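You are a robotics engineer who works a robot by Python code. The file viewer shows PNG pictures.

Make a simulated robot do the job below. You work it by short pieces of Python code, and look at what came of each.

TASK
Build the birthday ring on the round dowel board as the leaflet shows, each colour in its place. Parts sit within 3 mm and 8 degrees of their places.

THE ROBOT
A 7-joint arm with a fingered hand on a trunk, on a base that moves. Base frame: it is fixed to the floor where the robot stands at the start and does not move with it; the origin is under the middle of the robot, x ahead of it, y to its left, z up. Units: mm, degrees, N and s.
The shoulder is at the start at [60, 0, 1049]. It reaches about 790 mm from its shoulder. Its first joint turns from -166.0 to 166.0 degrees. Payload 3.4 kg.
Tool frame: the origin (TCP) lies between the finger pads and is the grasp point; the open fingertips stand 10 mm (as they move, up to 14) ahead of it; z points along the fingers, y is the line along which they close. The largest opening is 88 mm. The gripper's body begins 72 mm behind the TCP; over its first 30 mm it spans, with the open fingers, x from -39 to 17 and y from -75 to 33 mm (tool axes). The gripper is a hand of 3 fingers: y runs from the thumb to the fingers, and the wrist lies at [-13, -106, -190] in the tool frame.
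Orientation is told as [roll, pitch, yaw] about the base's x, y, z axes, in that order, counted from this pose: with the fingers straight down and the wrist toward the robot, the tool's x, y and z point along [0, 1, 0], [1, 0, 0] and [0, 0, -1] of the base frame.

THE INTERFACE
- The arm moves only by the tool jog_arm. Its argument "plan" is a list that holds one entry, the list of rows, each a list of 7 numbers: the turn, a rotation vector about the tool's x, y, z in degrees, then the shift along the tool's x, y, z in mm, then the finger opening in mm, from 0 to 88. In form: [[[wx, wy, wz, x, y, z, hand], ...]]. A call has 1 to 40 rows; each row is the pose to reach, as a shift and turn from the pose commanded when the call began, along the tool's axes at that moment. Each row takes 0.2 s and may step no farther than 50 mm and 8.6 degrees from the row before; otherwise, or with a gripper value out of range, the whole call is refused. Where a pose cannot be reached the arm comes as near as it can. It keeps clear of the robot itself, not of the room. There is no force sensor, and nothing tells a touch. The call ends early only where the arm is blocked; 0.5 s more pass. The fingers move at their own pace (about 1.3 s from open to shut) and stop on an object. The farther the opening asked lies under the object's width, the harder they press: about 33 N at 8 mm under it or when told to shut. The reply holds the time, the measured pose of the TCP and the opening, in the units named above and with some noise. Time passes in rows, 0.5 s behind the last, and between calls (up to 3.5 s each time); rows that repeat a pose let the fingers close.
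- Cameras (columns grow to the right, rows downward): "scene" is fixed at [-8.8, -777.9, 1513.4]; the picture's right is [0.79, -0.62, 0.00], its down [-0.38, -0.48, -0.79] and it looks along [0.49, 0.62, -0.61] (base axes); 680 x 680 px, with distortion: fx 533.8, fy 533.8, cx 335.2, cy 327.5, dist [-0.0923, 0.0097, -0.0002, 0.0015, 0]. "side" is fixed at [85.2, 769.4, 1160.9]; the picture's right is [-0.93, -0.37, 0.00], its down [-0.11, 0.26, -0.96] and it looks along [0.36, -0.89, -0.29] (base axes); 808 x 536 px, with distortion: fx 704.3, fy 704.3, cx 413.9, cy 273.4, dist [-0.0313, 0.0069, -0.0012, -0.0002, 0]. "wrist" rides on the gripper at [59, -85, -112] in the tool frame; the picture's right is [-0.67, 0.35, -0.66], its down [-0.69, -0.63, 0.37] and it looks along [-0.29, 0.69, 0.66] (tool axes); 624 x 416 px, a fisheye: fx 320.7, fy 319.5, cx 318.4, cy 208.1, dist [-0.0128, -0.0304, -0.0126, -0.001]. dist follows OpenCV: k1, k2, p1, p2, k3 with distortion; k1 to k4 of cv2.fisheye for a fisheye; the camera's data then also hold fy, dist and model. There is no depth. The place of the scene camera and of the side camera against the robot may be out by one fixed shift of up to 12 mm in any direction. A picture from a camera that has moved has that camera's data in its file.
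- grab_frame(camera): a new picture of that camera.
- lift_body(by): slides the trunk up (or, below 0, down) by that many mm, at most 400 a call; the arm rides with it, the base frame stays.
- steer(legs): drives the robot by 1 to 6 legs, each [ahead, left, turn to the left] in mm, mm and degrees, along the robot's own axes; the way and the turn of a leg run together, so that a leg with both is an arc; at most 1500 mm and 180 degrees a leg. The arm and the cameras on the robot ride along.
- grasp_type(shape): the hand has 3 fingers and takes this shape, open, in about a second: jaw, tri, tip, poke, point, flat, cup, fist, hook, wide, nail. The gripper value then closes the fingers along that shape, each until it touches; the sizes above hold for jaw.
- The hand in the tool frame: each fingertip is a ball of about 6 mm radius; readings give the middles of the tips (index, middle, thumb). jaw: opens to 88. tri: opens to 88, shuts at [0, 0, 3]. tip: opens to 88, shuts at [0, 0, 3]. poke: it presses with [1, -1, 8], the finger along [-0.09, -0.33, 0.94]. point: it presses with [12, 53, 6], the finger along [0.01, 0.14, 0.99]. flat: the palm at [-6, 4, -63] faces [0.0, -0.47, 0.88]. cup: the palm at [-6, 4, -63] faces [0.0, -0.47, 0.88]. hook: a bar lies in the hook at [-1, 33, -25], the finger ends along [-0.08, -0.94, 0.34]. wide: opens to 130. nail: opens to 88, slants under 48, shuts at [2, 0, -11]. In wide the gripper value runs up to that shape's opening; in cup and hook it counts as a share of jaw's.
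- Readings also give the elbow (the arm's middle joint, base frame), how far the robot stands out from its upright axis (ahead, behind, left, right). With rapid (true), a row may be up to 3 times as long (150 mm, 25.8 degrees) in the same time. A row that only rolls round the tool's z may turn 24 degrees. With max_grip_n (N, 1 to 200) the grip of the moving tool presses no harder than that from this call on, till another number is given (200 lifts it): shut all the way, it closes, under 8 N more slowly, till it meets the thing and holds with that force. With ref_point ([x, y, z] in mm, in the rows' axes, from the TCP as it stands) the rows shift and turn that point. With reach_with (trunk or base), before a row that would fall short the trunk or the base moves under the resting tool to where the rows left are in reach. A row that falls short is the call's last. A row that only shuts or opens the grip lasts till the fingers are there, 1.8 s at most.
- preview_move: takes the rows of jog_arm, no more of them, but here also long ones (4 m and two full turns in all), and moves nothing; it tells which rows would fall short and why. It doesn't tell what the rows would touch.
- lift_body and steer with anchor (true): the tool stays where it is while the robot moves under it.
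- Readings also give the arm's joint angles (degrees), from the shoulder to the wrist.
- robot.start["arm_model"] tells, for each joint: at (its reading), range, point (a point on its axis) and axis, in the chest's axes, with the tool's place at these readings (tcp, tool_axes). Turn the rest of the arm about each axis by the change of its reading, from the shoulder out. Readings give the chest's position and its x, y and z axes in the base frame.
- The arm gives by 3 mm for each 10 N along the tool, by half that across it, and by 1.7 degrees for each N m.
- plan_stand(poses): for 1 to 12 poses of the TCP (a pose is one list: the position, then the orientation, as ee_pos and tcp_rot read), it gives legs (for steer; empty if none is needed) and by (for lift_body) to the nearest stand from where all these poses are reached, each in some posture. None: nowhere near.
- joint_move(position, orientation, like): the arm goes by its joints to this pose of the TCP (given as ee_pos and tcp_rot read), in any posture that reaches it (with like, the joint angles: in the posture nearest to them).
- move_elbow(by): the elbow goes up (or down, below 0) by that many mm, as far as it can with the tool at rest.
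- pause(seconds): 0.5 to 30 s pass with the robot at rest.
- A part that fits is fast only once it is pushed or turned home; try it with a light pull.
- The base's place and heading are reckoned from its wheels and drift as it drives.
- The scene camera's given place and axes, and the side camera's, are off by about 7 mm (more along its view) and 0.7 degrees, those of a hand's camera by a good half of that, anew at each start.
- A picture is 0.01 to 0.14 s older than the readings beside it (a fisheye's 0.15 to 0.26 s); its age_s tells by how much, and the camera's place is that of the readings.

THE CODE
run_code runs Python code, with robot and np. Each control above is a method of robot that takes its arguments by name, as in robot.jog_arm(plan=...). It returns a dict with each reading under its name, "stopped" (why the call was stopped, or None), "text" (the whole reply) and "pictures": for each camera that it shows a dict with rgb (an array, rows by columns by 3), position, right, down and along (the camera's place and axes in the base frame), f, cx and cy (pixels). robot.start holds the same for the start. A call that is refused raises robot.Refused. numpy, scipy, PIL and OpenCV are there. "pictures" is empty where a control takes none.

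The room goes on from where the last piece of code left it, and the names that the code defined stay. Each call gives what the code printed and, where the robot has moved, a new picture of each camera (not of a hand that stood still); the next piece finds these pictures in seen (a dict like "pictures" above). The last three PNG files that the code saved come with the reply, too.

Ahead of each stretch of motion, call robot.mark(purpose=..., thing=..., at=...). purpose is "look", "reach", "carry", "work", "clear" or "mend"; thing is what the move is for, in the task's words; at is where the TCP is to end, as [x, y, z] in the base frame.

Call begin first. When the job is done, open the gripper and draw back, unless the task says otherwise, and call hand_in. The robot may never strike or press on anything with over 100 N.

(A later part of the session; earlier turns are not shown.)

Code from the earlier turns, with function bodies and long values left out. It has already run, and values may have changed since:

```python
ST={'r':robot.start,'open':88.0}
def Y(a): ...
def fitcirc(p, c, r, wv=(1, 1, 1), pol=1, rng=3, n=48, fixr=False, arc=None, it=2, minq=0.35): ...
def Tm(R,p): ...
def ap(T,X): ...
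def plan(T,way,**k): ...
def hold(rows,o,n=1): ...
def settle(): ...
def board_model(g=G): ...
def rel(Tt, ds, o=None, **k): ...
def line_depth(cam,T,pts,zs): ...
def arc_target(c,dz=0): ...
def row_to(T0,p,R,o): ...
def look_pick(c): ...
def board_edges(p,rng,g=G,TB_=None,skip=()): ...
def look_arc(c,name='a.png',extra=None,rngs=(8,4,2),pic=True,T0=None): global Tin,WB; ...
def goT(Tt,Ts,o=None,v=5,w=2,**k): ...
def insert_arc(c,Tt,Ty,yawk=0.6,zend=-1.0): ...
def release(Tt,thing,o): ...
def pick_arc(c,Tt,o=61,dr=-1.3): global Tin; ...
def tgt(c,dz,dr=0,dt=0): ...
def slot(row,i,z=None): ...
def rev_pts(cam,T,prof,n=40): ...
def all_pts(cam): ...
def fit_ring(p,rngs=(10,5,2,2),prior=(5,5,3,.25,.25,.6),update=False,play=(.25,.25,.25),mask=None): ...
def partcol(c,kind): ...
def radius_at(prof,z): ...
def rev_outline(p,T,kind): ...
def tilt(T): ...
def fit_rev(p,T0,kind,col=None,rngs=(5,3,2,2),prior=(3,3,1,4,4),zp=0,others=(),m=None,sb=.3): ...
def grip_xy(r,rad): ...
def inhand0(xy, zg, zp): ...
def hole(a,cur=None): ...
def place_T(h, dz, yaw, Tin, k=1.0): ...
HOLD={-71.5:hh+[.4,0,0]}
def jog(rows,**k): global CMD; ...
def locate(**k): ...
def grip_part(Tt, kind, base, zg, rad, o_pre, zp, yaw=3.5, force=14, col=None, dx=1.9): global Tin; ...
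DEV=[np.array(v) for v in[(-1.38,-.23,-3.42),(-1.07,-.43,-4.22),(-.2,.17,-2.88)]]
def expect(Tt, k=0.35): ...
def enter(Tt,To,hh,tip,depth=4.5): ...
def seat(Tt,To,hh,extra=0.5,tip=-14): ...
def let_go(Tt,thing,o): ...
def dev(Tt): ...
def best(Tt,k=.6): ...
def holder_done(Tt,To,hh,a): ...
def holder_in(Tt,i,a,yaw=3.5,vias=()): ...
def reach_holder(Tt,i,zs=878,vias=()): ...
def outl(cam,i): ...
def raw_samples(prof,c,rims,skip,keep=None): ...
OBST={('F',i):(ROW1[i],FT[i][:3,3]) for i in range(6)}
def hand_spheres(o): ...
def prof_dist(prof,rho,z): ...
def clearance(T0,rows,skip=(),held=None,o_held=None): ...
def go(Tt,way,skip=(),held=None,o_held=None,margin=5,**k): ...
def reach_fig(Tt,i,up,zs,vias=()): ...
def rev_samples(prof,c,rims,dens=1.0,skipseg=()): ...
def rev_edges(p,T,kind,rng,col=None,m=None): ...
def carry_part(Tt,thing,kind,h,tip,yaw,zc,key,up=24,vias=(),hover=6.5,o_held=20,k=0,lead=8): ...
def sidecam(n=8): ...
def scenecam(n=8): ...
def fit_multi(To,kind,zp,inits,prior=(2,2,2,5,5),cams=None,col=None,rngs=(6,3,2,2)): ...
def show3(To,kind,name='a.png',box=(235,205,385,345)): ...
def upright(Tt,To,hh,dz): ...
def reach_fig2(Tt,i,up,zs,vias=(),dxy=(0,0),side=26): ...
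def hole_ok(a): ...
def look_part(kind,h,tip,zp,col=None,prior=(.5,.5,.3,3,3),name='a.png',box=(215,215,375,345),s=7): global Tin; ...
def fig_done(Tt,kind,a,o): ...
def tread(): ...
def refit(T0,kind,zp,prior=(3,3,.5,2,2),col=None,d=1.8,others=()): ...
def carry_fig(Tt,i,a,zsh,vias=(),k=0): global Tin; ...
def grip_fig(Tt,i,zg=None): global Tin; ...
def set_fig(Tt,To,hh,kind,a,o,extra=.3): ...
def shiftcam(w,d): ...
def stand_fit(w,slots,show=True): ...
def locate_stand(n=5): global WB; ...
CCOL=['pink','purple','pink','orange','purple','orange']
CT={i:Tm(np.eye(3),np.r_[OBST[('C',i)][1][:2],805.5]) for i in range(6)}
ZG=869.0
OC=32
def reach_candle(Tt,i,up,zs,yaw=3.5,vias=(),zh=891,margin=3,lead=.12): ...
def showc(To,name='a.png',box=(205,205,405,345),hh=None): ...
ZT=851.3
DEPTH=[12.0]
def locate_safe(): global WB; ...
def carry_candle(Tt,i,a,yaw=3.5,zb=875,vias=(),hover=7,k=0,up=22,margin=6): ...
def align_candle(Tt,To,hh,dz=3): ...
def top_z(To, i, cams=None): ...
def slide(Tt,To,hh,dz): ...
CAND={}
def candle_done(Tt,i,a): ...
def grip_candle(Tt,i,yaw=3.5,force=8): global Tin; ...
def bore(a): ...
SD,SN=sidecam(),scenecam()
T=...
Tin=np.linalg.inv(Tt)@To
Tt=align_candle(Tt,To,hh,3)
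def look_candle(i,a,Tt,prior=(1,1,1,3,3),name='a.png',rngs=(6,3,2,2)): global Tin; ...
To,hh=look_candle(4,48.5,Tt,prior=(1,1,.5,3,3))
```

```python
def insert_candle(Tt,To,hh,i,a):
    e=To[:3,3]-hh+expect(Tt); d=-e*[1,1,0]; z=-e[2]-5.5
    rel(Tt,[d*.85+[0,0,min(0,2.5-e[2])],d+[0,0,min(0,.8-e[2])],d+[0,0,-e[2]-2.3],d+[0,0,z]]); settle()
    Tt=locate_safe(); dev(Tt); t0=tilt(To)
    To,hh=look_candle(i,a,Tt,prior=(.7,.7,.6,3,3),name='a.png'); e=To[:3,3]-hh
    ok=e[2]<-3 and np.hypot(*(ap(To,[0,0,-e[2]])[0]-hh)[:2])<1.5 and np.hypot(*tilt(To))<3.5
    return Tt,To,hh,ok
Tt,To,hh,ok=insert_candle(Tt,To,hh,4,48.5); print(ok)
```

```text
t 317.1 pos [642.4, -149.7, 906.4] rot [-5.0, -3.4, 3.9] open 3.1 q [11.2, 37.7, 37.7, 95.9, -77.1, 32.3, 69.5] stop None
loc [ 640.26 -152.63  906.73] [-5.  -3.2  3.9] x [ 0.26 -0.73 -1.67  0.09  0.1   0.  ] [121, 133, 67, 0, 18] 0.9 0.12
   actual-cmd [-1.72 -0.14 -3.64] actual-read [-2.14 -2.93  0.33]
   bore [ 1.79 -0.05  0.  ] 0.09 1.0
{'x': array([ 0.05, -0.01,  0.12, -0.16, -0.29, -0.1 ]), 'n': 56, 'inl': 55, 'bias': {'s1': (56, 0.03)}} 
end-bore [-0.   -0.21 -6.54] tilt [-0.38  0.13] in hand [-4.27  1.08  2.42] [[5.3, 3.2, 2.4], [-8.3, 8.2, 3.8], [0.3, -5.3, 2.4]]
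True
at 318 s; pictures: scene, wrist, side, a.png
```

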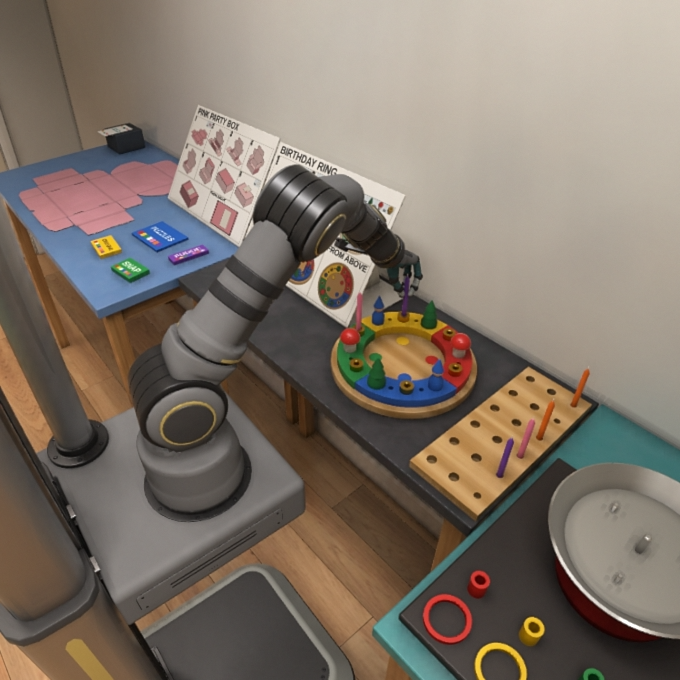

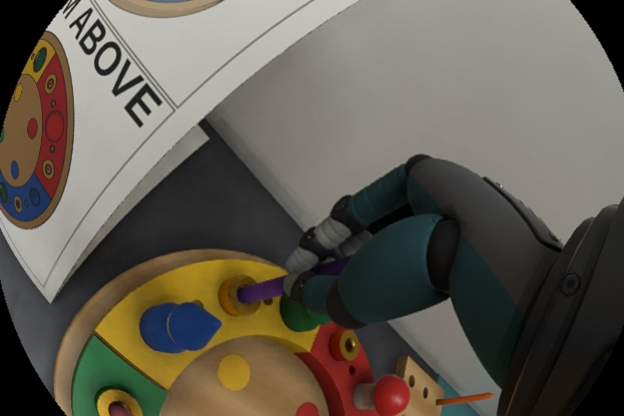

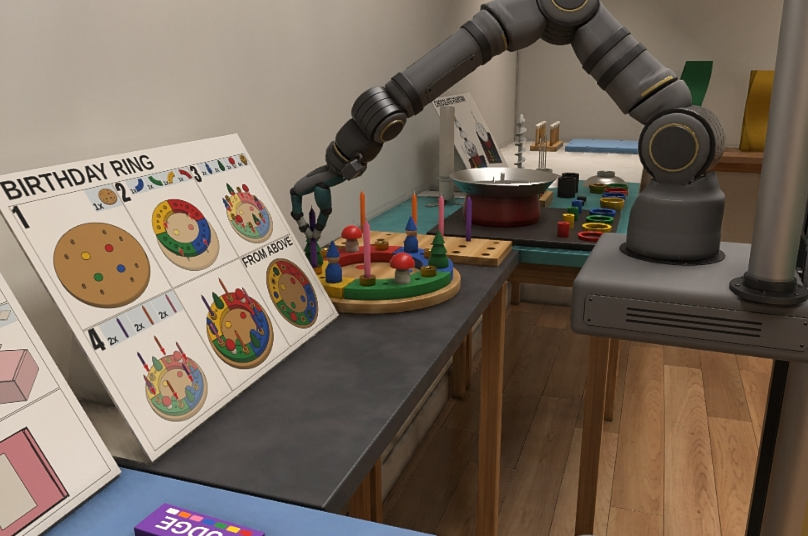

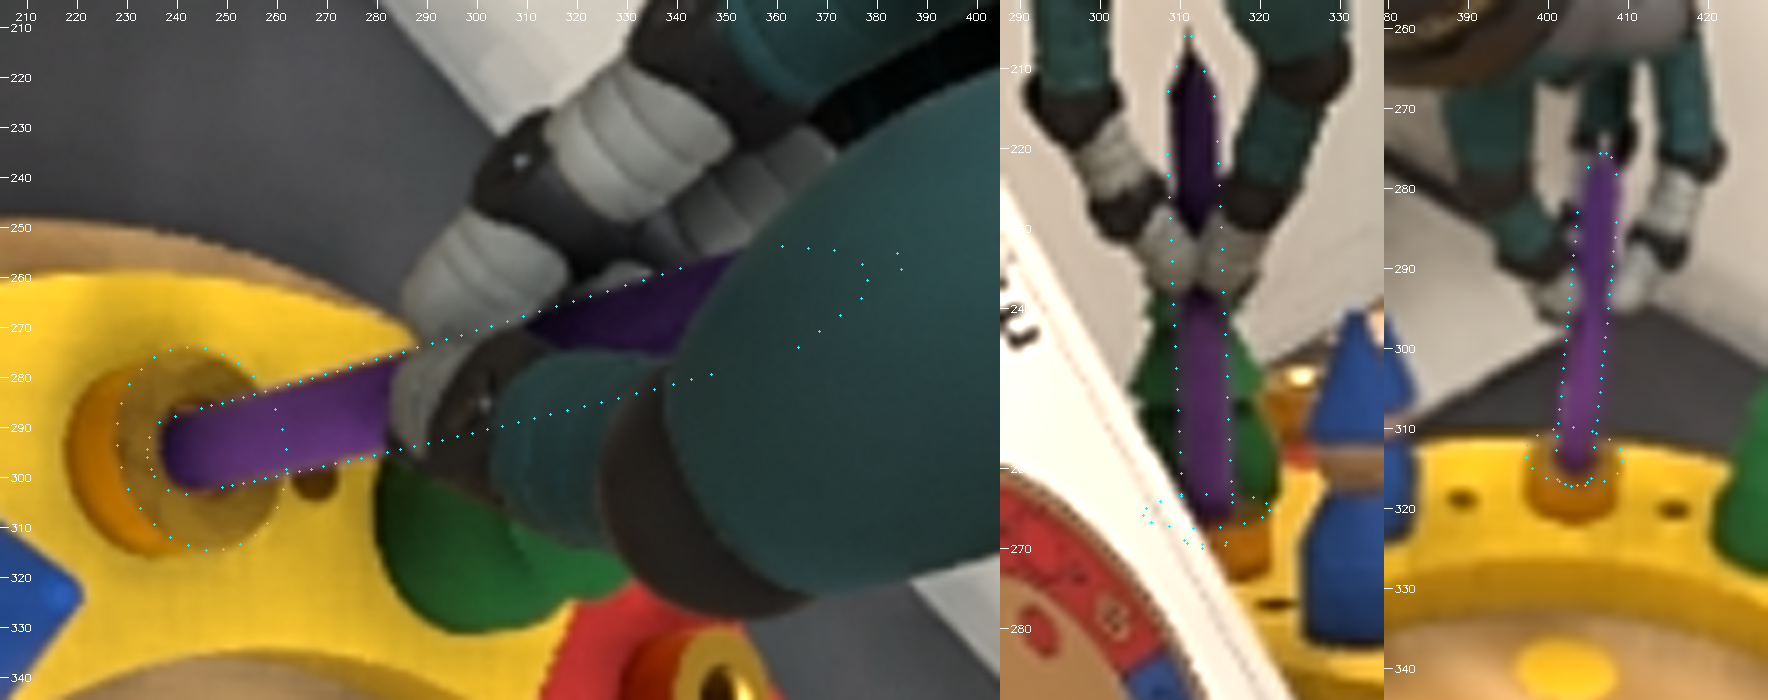

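```python
def candle_done(Tt,i,a):
    let_go(Tt,CCOL[i]+' candle',OC); Tt=locate_safe(); hh=bore(a); b=hh-[0,0,DEPTH[0]]
    To,info=fit_rev(WB,Tm(np.eye(3),b),'candle',CCOL[i],zp=6,prior=(.5,.5,.05,3,3),rngs=(7,4,2,2),others=[(sidecam(),.45)])
    print('standing',To[:3,3]-b,tilt(To),info); CAND[a]=(CCOL[i],To); OBST[('K',a)]=('candle',b+np.r_[(ap(To,[0,0,70])[0]-b)[:2],0])
    showc(To,'c.png',hh=hh); return best(Tt)
def home_candle(Tt,To,hh,i,a):
    slide(Tt,To,hh,DEPTH[0]+1.0+(To[2,3]-hh[2])); Tt=locate_safe()
    return candle_done(Tt,i,a)
Tt=home_candle(Tt,To,hh,4,48.5)
```

```text
t 318.6 pos [643.5, -149.4, 900.2] rot [-5.1, -3.3, 3.9] open 3.1 q [10.7, 38.3, 37.1, 95.8, -77.9, 32.0, 70.3] stop None
loc [ 641.11 -152.93  902.13] [-4.98 -3.23  3.85] x [ 0.01 -1.23  0.03  0.12  0.08 -0.05] [118, 119, 68, 0, 16] 0.91 0.11
   actual-cmd [-1.21 -0.5  -2.42] actual-read [-2.39 -3.43  2.03]
t 320.7 pos [643.5, -149.5, 900.2] rot [-5.1, -3.3, 3.9] open 30.5 q [10.7, 38.3, 37.1, 95.8, -78.0, 32.0, 70.3] stop None
loc [ 641.17 -152.88  902.24] [-4.98 -3.23  3.87] x [ 0.07 -1.18  0.04  0.11  0.08 -0.03] [116, 120, 68, 0, 16] 0.92 0.11
   actual-cmd [-1.14 -0.45 -2.32] actual-read [-2.33 -3.38  2.04]
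   bore [ 1.81 -0.1   0.  ] 0.1 1.0
standing [-0.1   0.13 -0.  ] [-0.15 -0.14] {'x': array([-0.11,  0.11, -0.  ,  0.14, -0.15, -0.19]), 'n': 103, 'inl': 94, 'bias': {'s1': (103, 0.04)}}
at 321 s; pictures: scene, wrist, side, c.png
```

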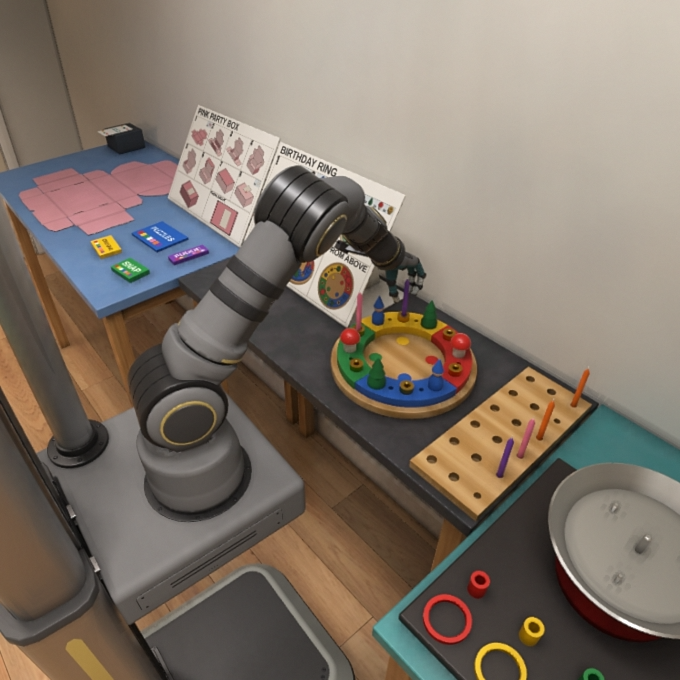

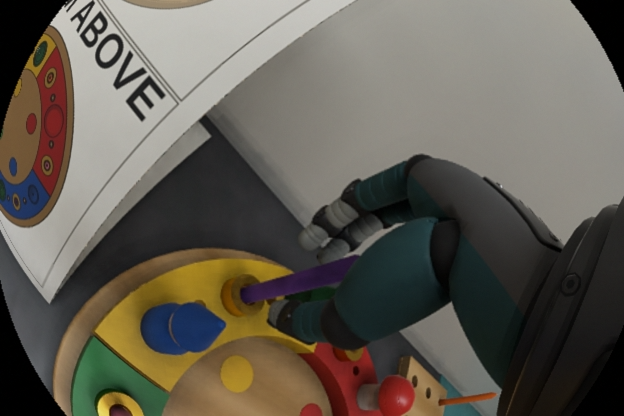

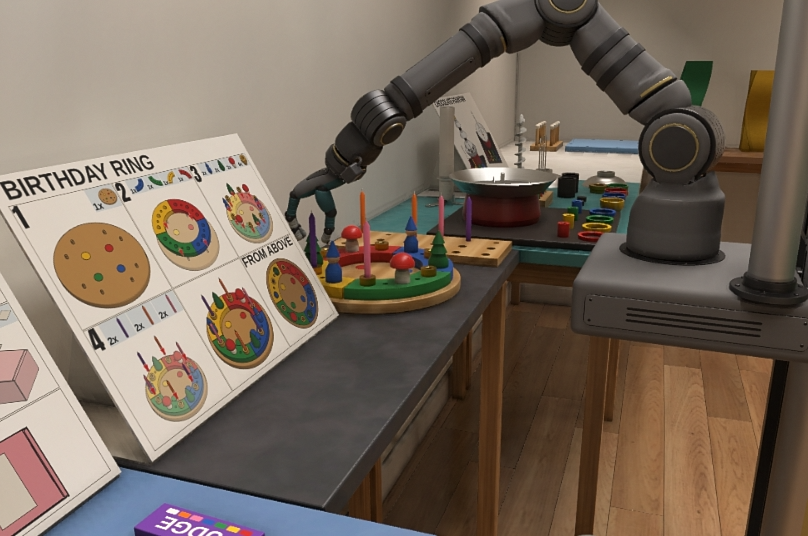

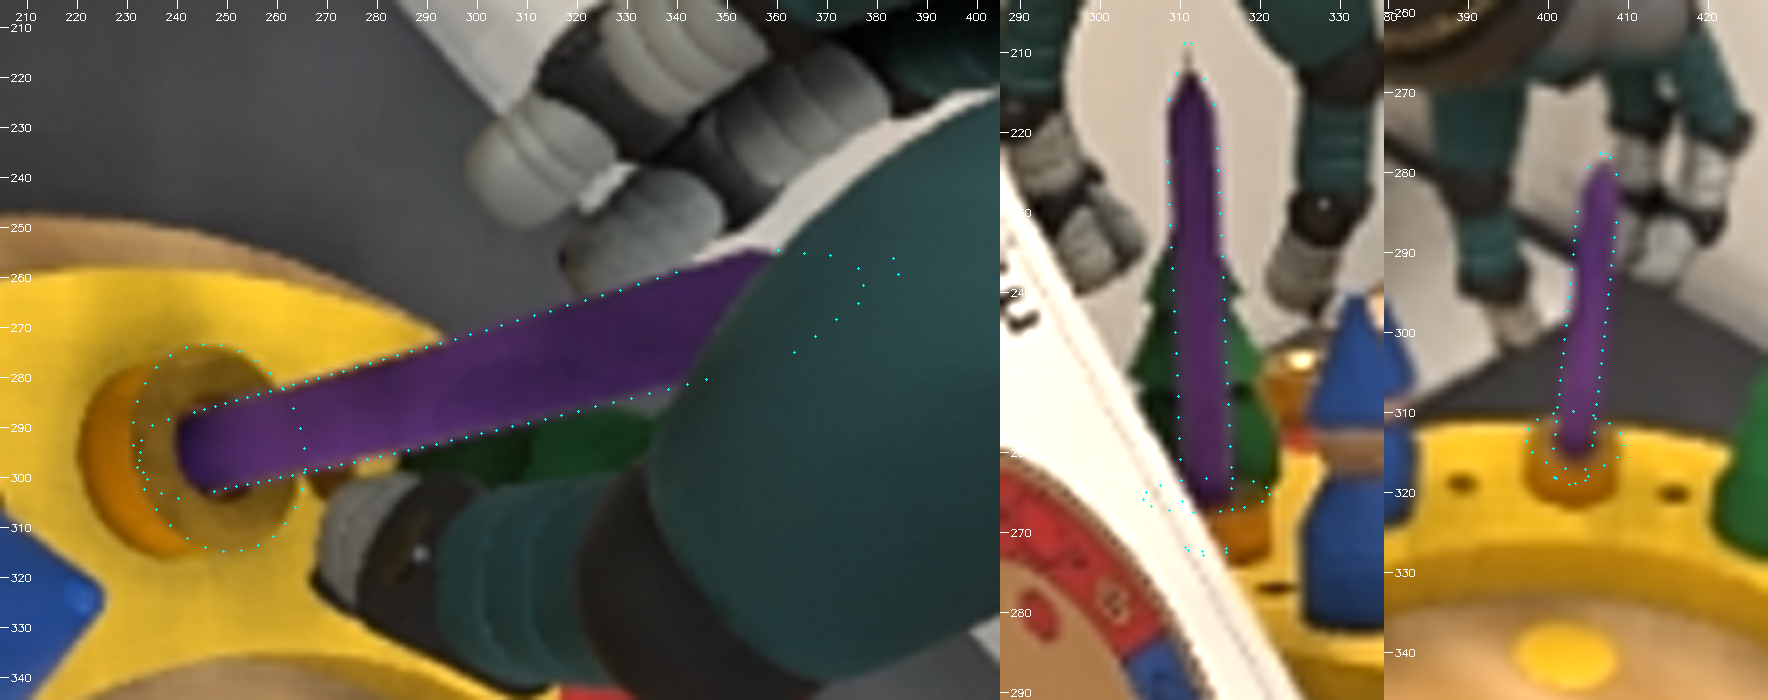

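```python
Tt=reach_candle(Tt,5,18,925,yaw=-6,vias=[(702,-400,925)])
```

```text
clear [(9.3, ('C', 5)), (9.5, ('K', 48.5)), (16.0, 'wall')] 13
t 324.2 pos [731.2, -509.1, 891.5] rot [-0.1, -0.1, -6.1] open 31.1 q [43.0, 71.1, 52.8, 45.3, -49.3, 42.6, -1.4] stop None
   stand fit [ 0.69  0.11 -1.49] 5 0.2595220847594277
loc(stand) [ 729.49 -511.19  892.11] [-0.1 -0.1 -6.1] actual-cmd [-2.7   0.61 -2.83]
{'x': array([-0.76,  0.03, -0.04, -0.19, -0.08,  0.07]), 'n': 150, 'inl': 134, 'bias': {'s1': (136, 0.02), 's2': (14, -0.06)}}
at 325 s; pictures: scene, wrist, side, a.png
```

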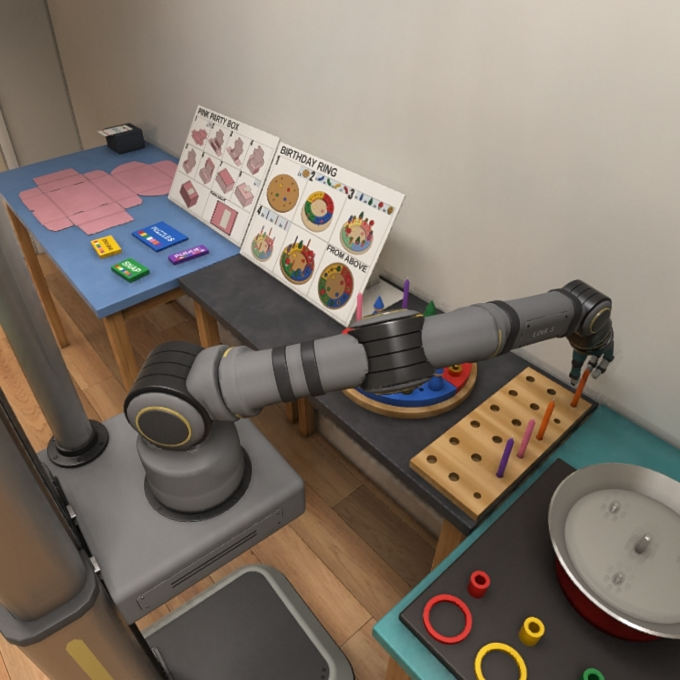

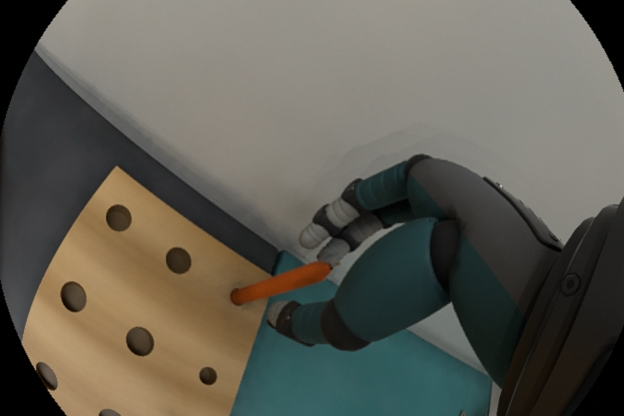

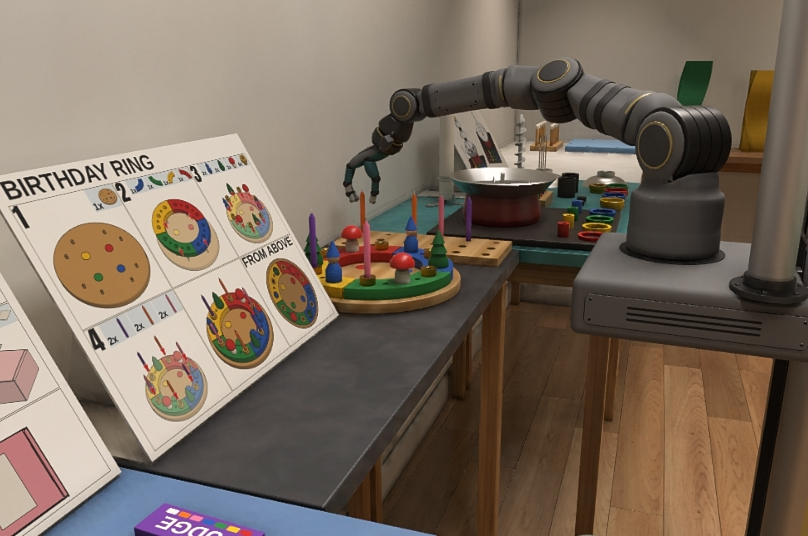

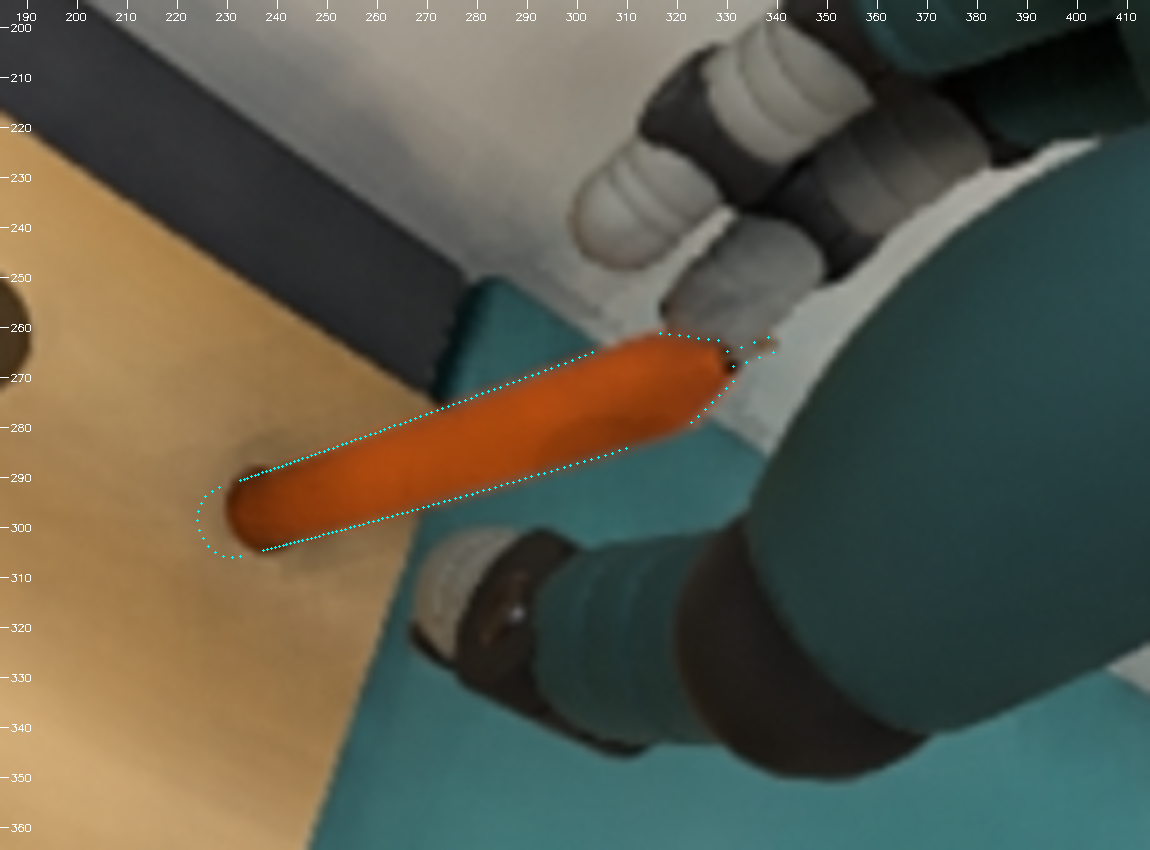

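```python
def grip_candle(Tt,i,yaw=3.5,force=8,ox=1.3,oy=-.2):
    global Tin
    Rg=Y(yaw); b=ap(CT[i],[0,0,58])[0]; g=np.r_[(b+ox*Rg[:,0]+oy*Rg[:,1])[:2],ZG]; T0=best(Tt,.5)
    rows=plan(T0,[(g+[0,0,10],Rg,OC-6,11),(g,Rg,OC-10,7)]); c=clearance(T0,rows,skip=[('C',i)]); print('   clear',c); assert c[0][0]>3
    r=jog(hold(rows,0),max_grip_n=force); Tt=locate_stand(); dev(Tt)
    To,info=fit_rev(WB,CT[i],'candle',CCOL[i],zp=5,prior=(.6,.6,.2,2,2),rngs=(6,3,2,2),others=[(sidecam(),.6)]); Tin=np.linalg.inv(Tt)@To
    print('grip',r['fingertips'],info,'in hand',ap(Tin,[0,0,60])[0],'tilt',tilt(To))
    showc(To); return Tt
Tt=grip_candle(Tt,5,yaw=-6)
```

```text
clear [(18.6, 'wall'), (61.3, ('C', 3)), (96.0, ('C', 2))]
t 327.4 pos [732.7, -509.9, 867.1] rot [-0.1, -0.1, -6.1] open 5.0 q [42.6, 73.4, 51.6, 45.2, -49.5, 40.1, -1.6] stop None
   stand fit [-0.05 -0.21 -1.24] 4 0.26295129956876195
loc(stand) [ 730.25 -512.31  867.86] [-0.1 -0.1 -6.1] actual-cmd [-2.62 -0.09 -4.15]
grip [[6.4, 6.2, 3.1], [-10.3, 5.7, 3.3], [1.4, -8.2, 1.1]] {'x': array([-0.18, -0.36, -0.01,  1.48,  0.27,  0.06]), 'n': 107, 'inl': 90, 'bias': {'s1': (107, -0.03)}} in hand [-2.63  0.8   0.03] tilt [ 0.19 -1.29]
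at 327 s; pictures: scene, wrist, side, a.png
```

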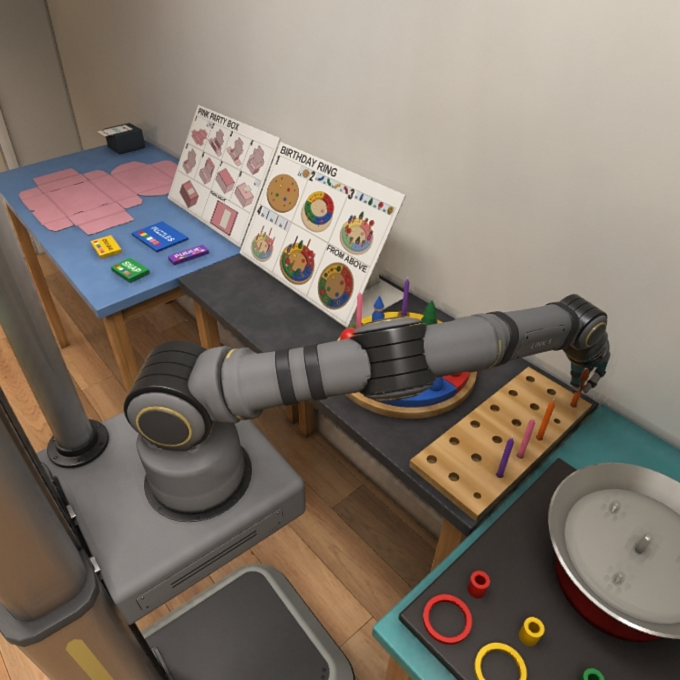

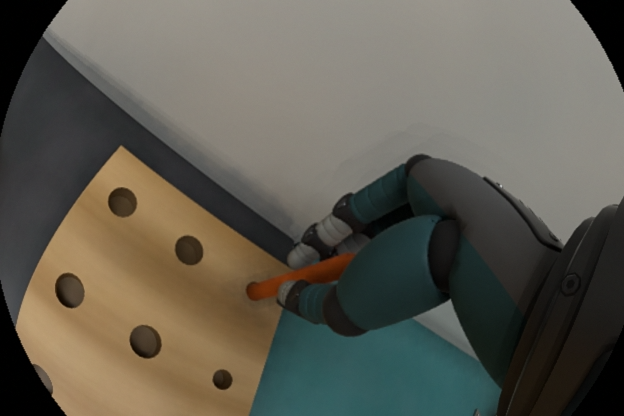

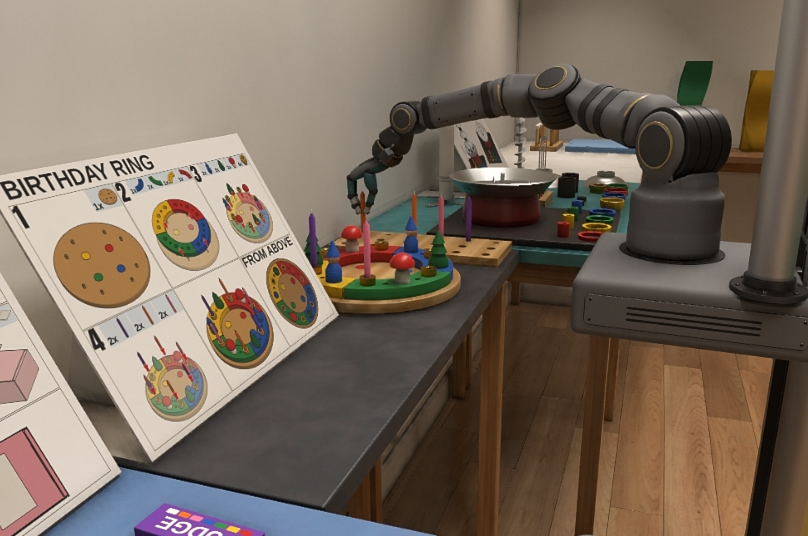

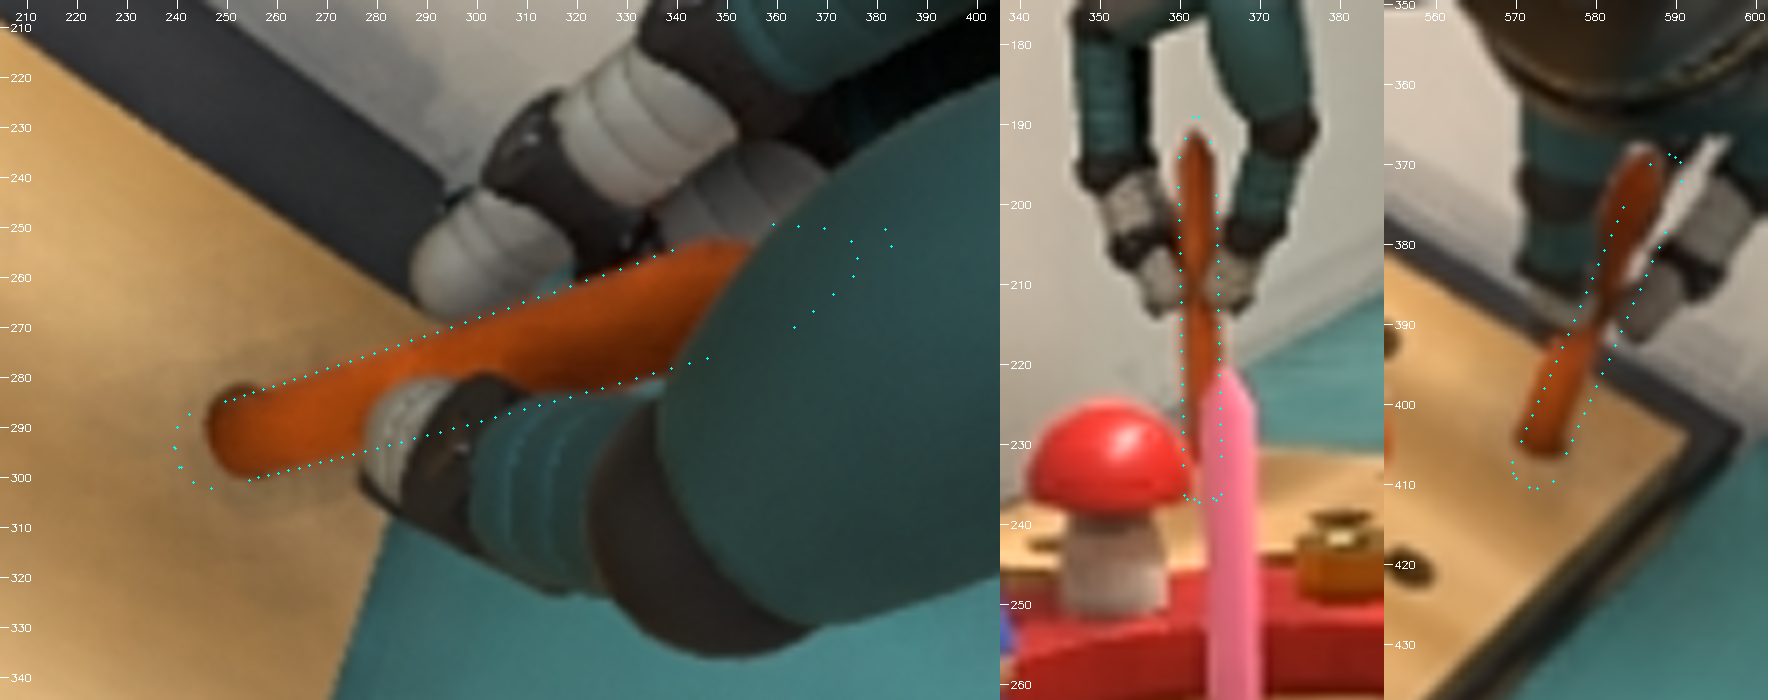

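```python
def tin_upright(Tt,i):
    global Tin
    g=ap(Tt,ap(Tin,[0,0,60]))[0]; b=np.r_[.5*(g[:2]+CT[i][:2,3]),807.9]; Tin=np.linalg.inv(Tt)@Tm(np.eye(3),b)
tin_upright(Tt,5)
Tt=carry_candle(Tt,5,-11.5,yaw=-6,zb=870,vias=[(694,-315,872)],hover=6.5)
To,hh=look_candle(5,-11.5,Tt,prior=(1.2,1.2,1,4,4),rngs=(9,5,3,2,2))
```

```text
clear [(15.5, ('P', -41.5)), (23.4, 'wall'), (34.1, ('P', 18.5))] 13
t 330.5 pos [675.3, -251.6, 917.7] rot [0.0, 0.2, -5.6] open 4.0 q [25.4, 41.5, 41.2, 87.9, -62.2, 33.1, 52.3] stop None
loc [ 674.06 -254.7   918.79] [ 0.15  0.34 -5.63] x [ 1.06 -0.9  -0.91  0.17  0.12 -0.03] [118, 143, 109, 0, 0] 0.93 0.12
   actual-cmd [-0.95 -0.76 -2.98] actual-read [-1.34 -3.1   1.09]
   bore [-0.19  0.36  0.  ] 0.09 0.67
{'x': array([-0.21,  1.05, -0.63, -1.72,  2.65, -0.13]), 'n': 133, 'inl': 112, 'bias': {'r0': (2, 0.09), 'r1': (14, -0.03), 's1': (112, 0.04), 's2': (5, -0.0)}} 
end-bore [-1.96 -1.73  6.99] tilt [3.06 1.42] in hand [-0.83  0.41  0.6 ] [[4.3, 6.7, 3.2], [-10.6, 4.2, 2.2], [-0.1, -7.9, 2.0]]
at 331 s; pictures: scene, wrist, side, a.png
```

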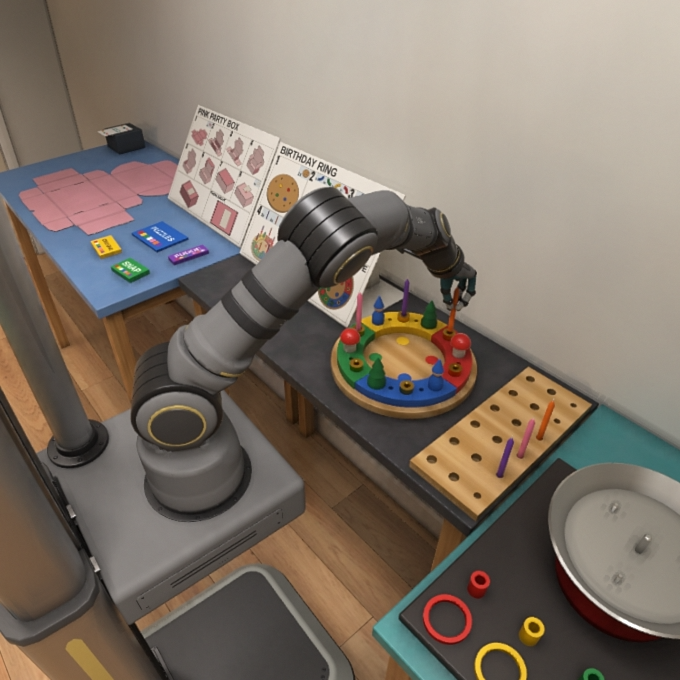

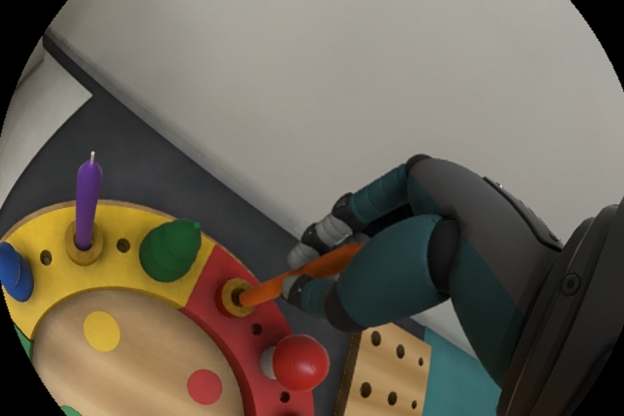

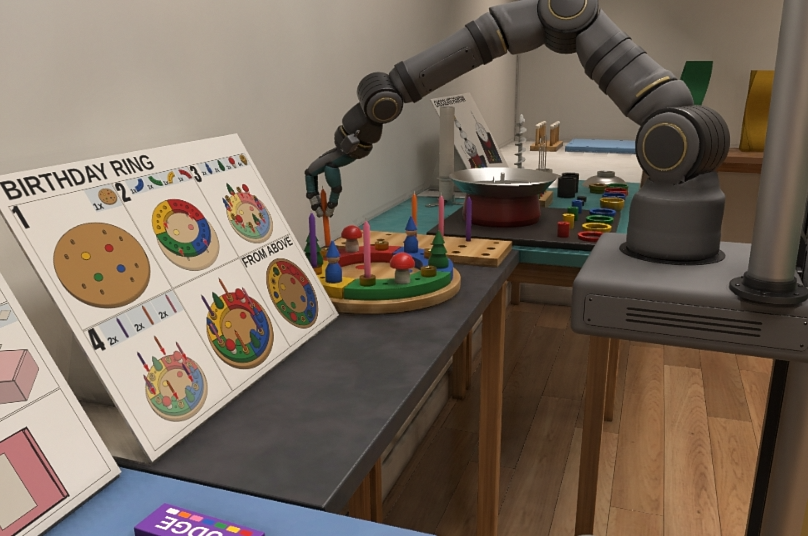

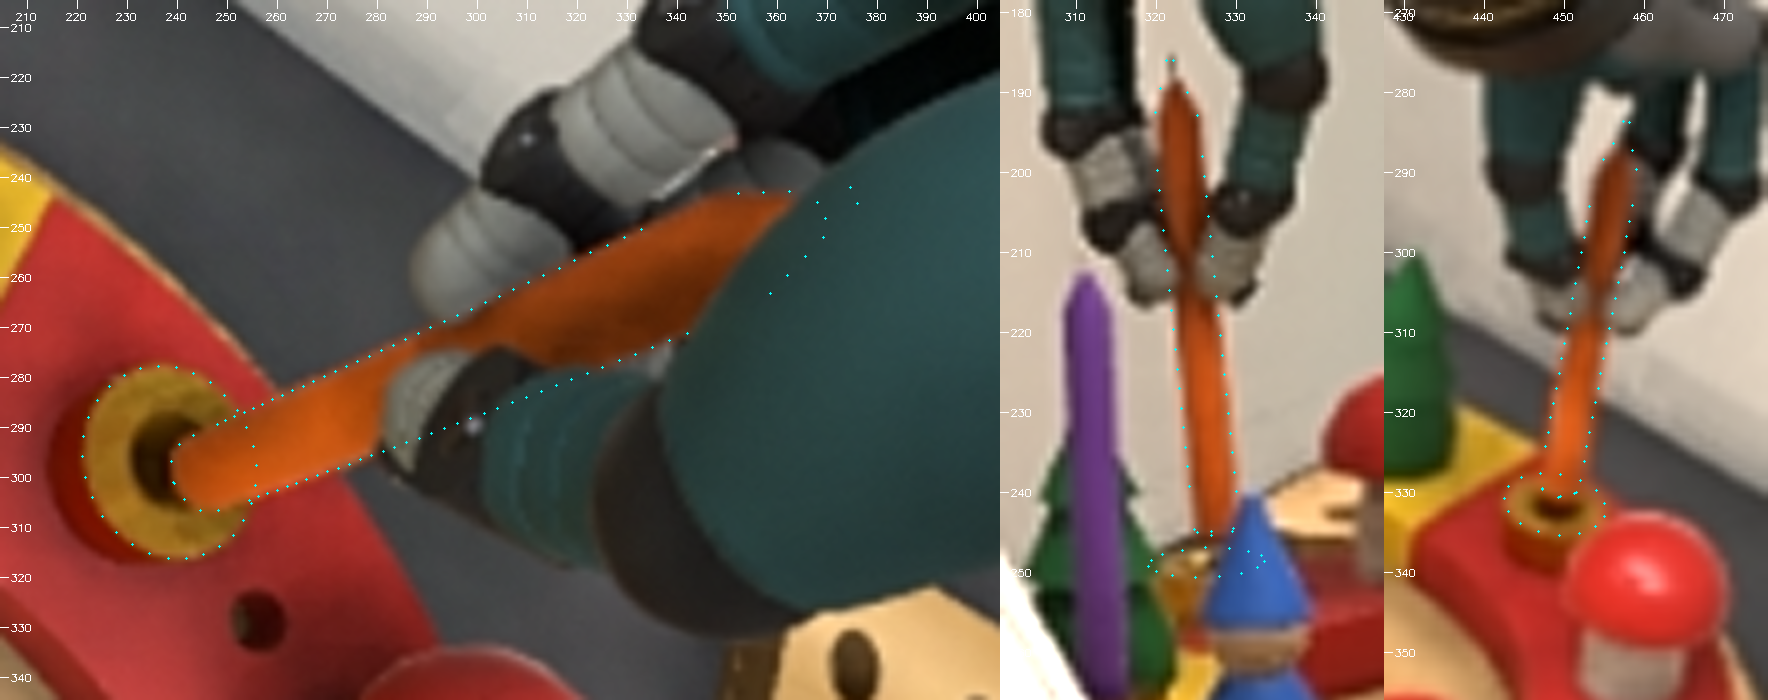

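```python
Tt=align_candle(Tt,To,hh,3)
To,hh=look_candle(5,-11.5,Tt,prior=(1,1,.5,3,3),name='b.png')
e=To[:3,3]-hh
if np.hypot(*e[:2])<2.2 and 1<e[2]<6 and np.hypot(*tilt(To))<1.8:
    Tt,To,hh,ok=insert_candle(Tt,To,hh,5,-11.5); print(ok)
```

```text
t 332.7 pos [674.9, -252.2, 913.1] rot [1.9, -3.0, -6.3] open 4.0 q [24.7, 38.9, 37.9, 92.4, -66.3, 26.6, 59.8] stop None
loc [ 672.52 -254.83  915.  ] [ 2.01 -2.71 -6.11] x [ 0.02 -0.43 -0.1   0.14  0.27  0.2 ] [112, 143, 108, 0, 0] 0.94 0.11
   actual-cmd [-1.56 -0.94 -2.98] actual-read [-2.38 -2.63  1.9 ]
   bore [-0.27  0.32  0.  ] 0.11 0.58
{'x': array([-0.21,  0.19,  0.29,  0.15, -0.  , -0.1 ]), 'n': 133, 'inl': 116, 'bias': {'r0': (2, -0.22), 'r1': (14, -0.35), 's1': (112, 0.07), 's2': (5, 0.08)}} 
end-bore [-0.23  0.16  3.37] tilt [-0.16 -0.27] in hand [-0.64  0.2   0.31] [[4.3, 6.7, 3.2], [-8.7, 3.7, 4.1], [1.2, -7.2, 1.4]]
t 334.2 pos [673.8, -253.1, 910.3] rot [1.9, -3.2, -6.3] open 3.3 q [24.1, 39.4, 36.9, 92.3, -67.3, 25.8, 60.7] stop None
loc [ 672.98 -256.44  911.03] [ 2.02 -3.04 -6.13] x [ 1.68 -1.04 -1.17  0.15  0.25  0.18] [109, 139, 107, 0, 0] 0.94 0.11
   actual-cmd [-1.43 -2.11  1.89] actual-read [-0.72 -3.24  0.83]
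   bore [-0.15  0.65  0.  ] 0.12 0.65
{'x': array([-0.26, -0.  ,  0.36,  5.23, -0.04, -0.02]), 'n': 126, 'inl': 106, 'bias': {'r0': (3, -0.06), 'r1': (13, -0.22), 's1': (109, 0.04), 's2': (1, 0.55)}} 
end-bore [0.24 3.67 0.04] tilt [-0.53 -5.47] in hand [-0.66 -0.04 -0.06] [[4.8, 5.8, 3.0], [-8.0, 3.9, 3.1], [1.2, -7.2, 1.4]]
False
at 335 s; pictures: scene, wrist, side, b.png, a.png
```

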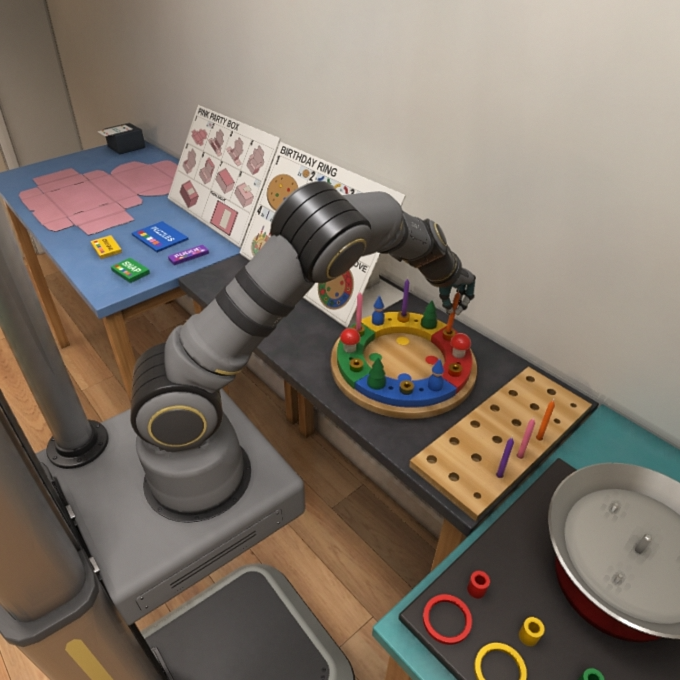

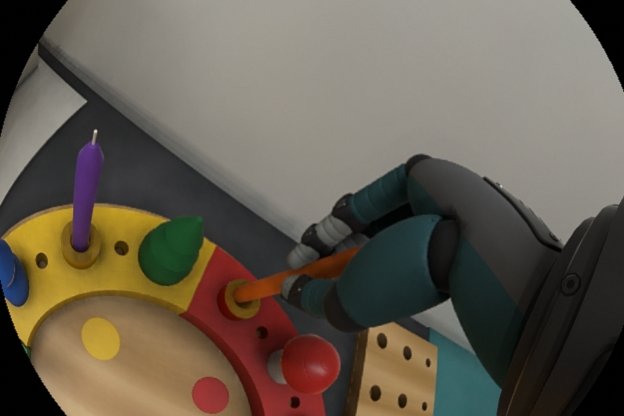

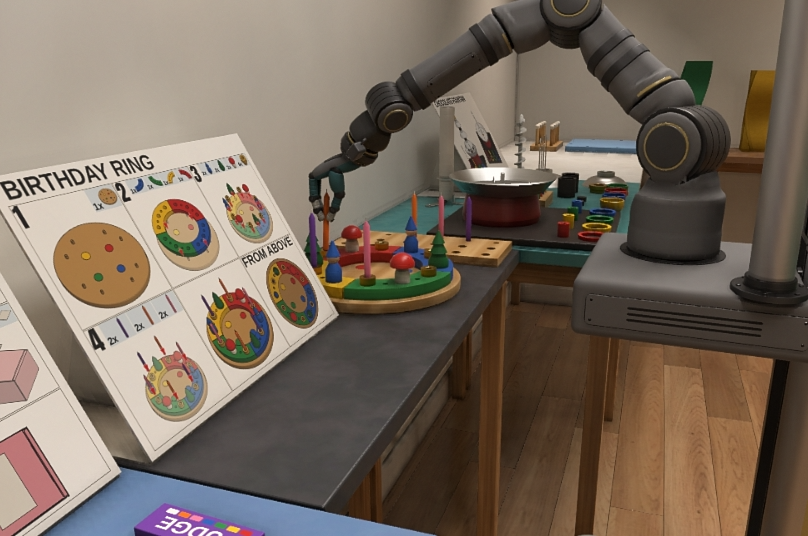

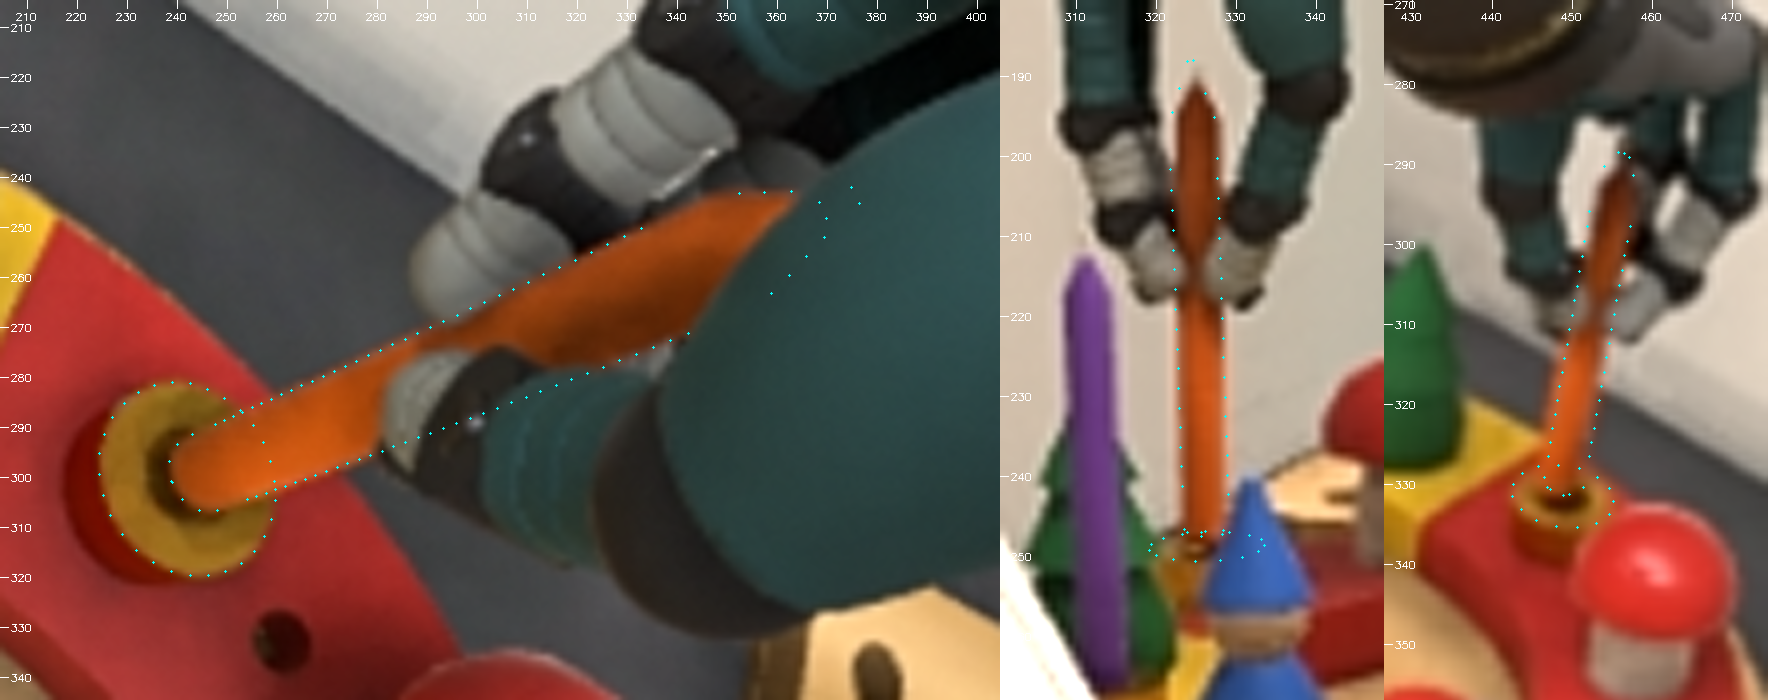

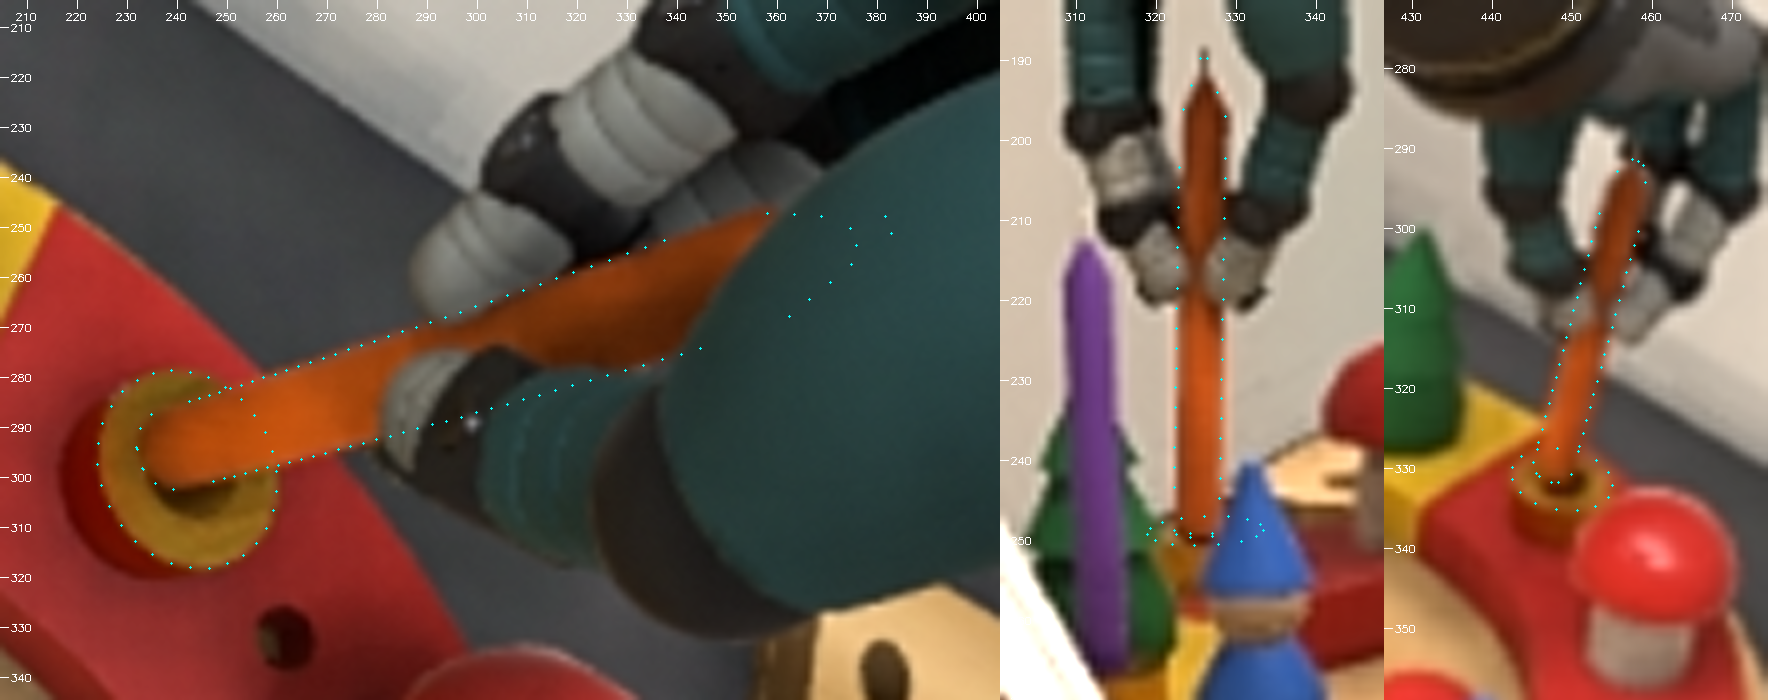

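```python
DEV.pop()
robot.mark(purpose='mend',thing='orange candle',at=[float(Tt[0,3]),float(Tt[1,3]),float(Tt[2,3]+4)])
rel(Tt,[[0,0,4.5],[0,0,8.5]]); settle()
Tt=locate_safe(); dev(Tt)
To,hh=look_candle(5,-11.5,Tt,prior=(1,1,1,4,4),rngs=(9,5,3,2,2))
```

```text
t 335.6 pos [673.5, -252.5, 911.0] rot [1.9, -3.0, -6.3] open 3.1 q [24.4, 38.8, 37.4, 92.6, -66.4, 26.2, 60.0] stop None
loc [ 672.15 -254.62  913.89] [ 2.03 -2.74 -6.1 ] x [ 0.95 -0.32  0.39  0.06  0.25  0.2 ] [112, 141, 106, 0, 0] 0.94 0.11
   actual-cmd [-2.3  -0.32 -3.75] actual-read [-1.45 -2.52  2.39]
   bore [-0.18  0.73  0.  ] 0.12 0.67
{'x': array([ 0.15, -0.01, -0.53, -1.38,  0.19, -0.17]), 'n': 128, 'inl': 112, 'bias': {'r0': (3, -0.02), 'r1': (13, -0.16), 's1': (110, 0.06), 's2': (2, 0.11)}} 
end-bore [-0.92  3.99  2.25] tilt [-0.05 -4.13] in hand [-0.68  0.09  0.48] [[4.7, 7.1, 3.5], [-8.7, 4.2, 4.3], [1.2, -7.2, 1.4]]
at 336 s; pictures: scene, wrist, side, a.png
```

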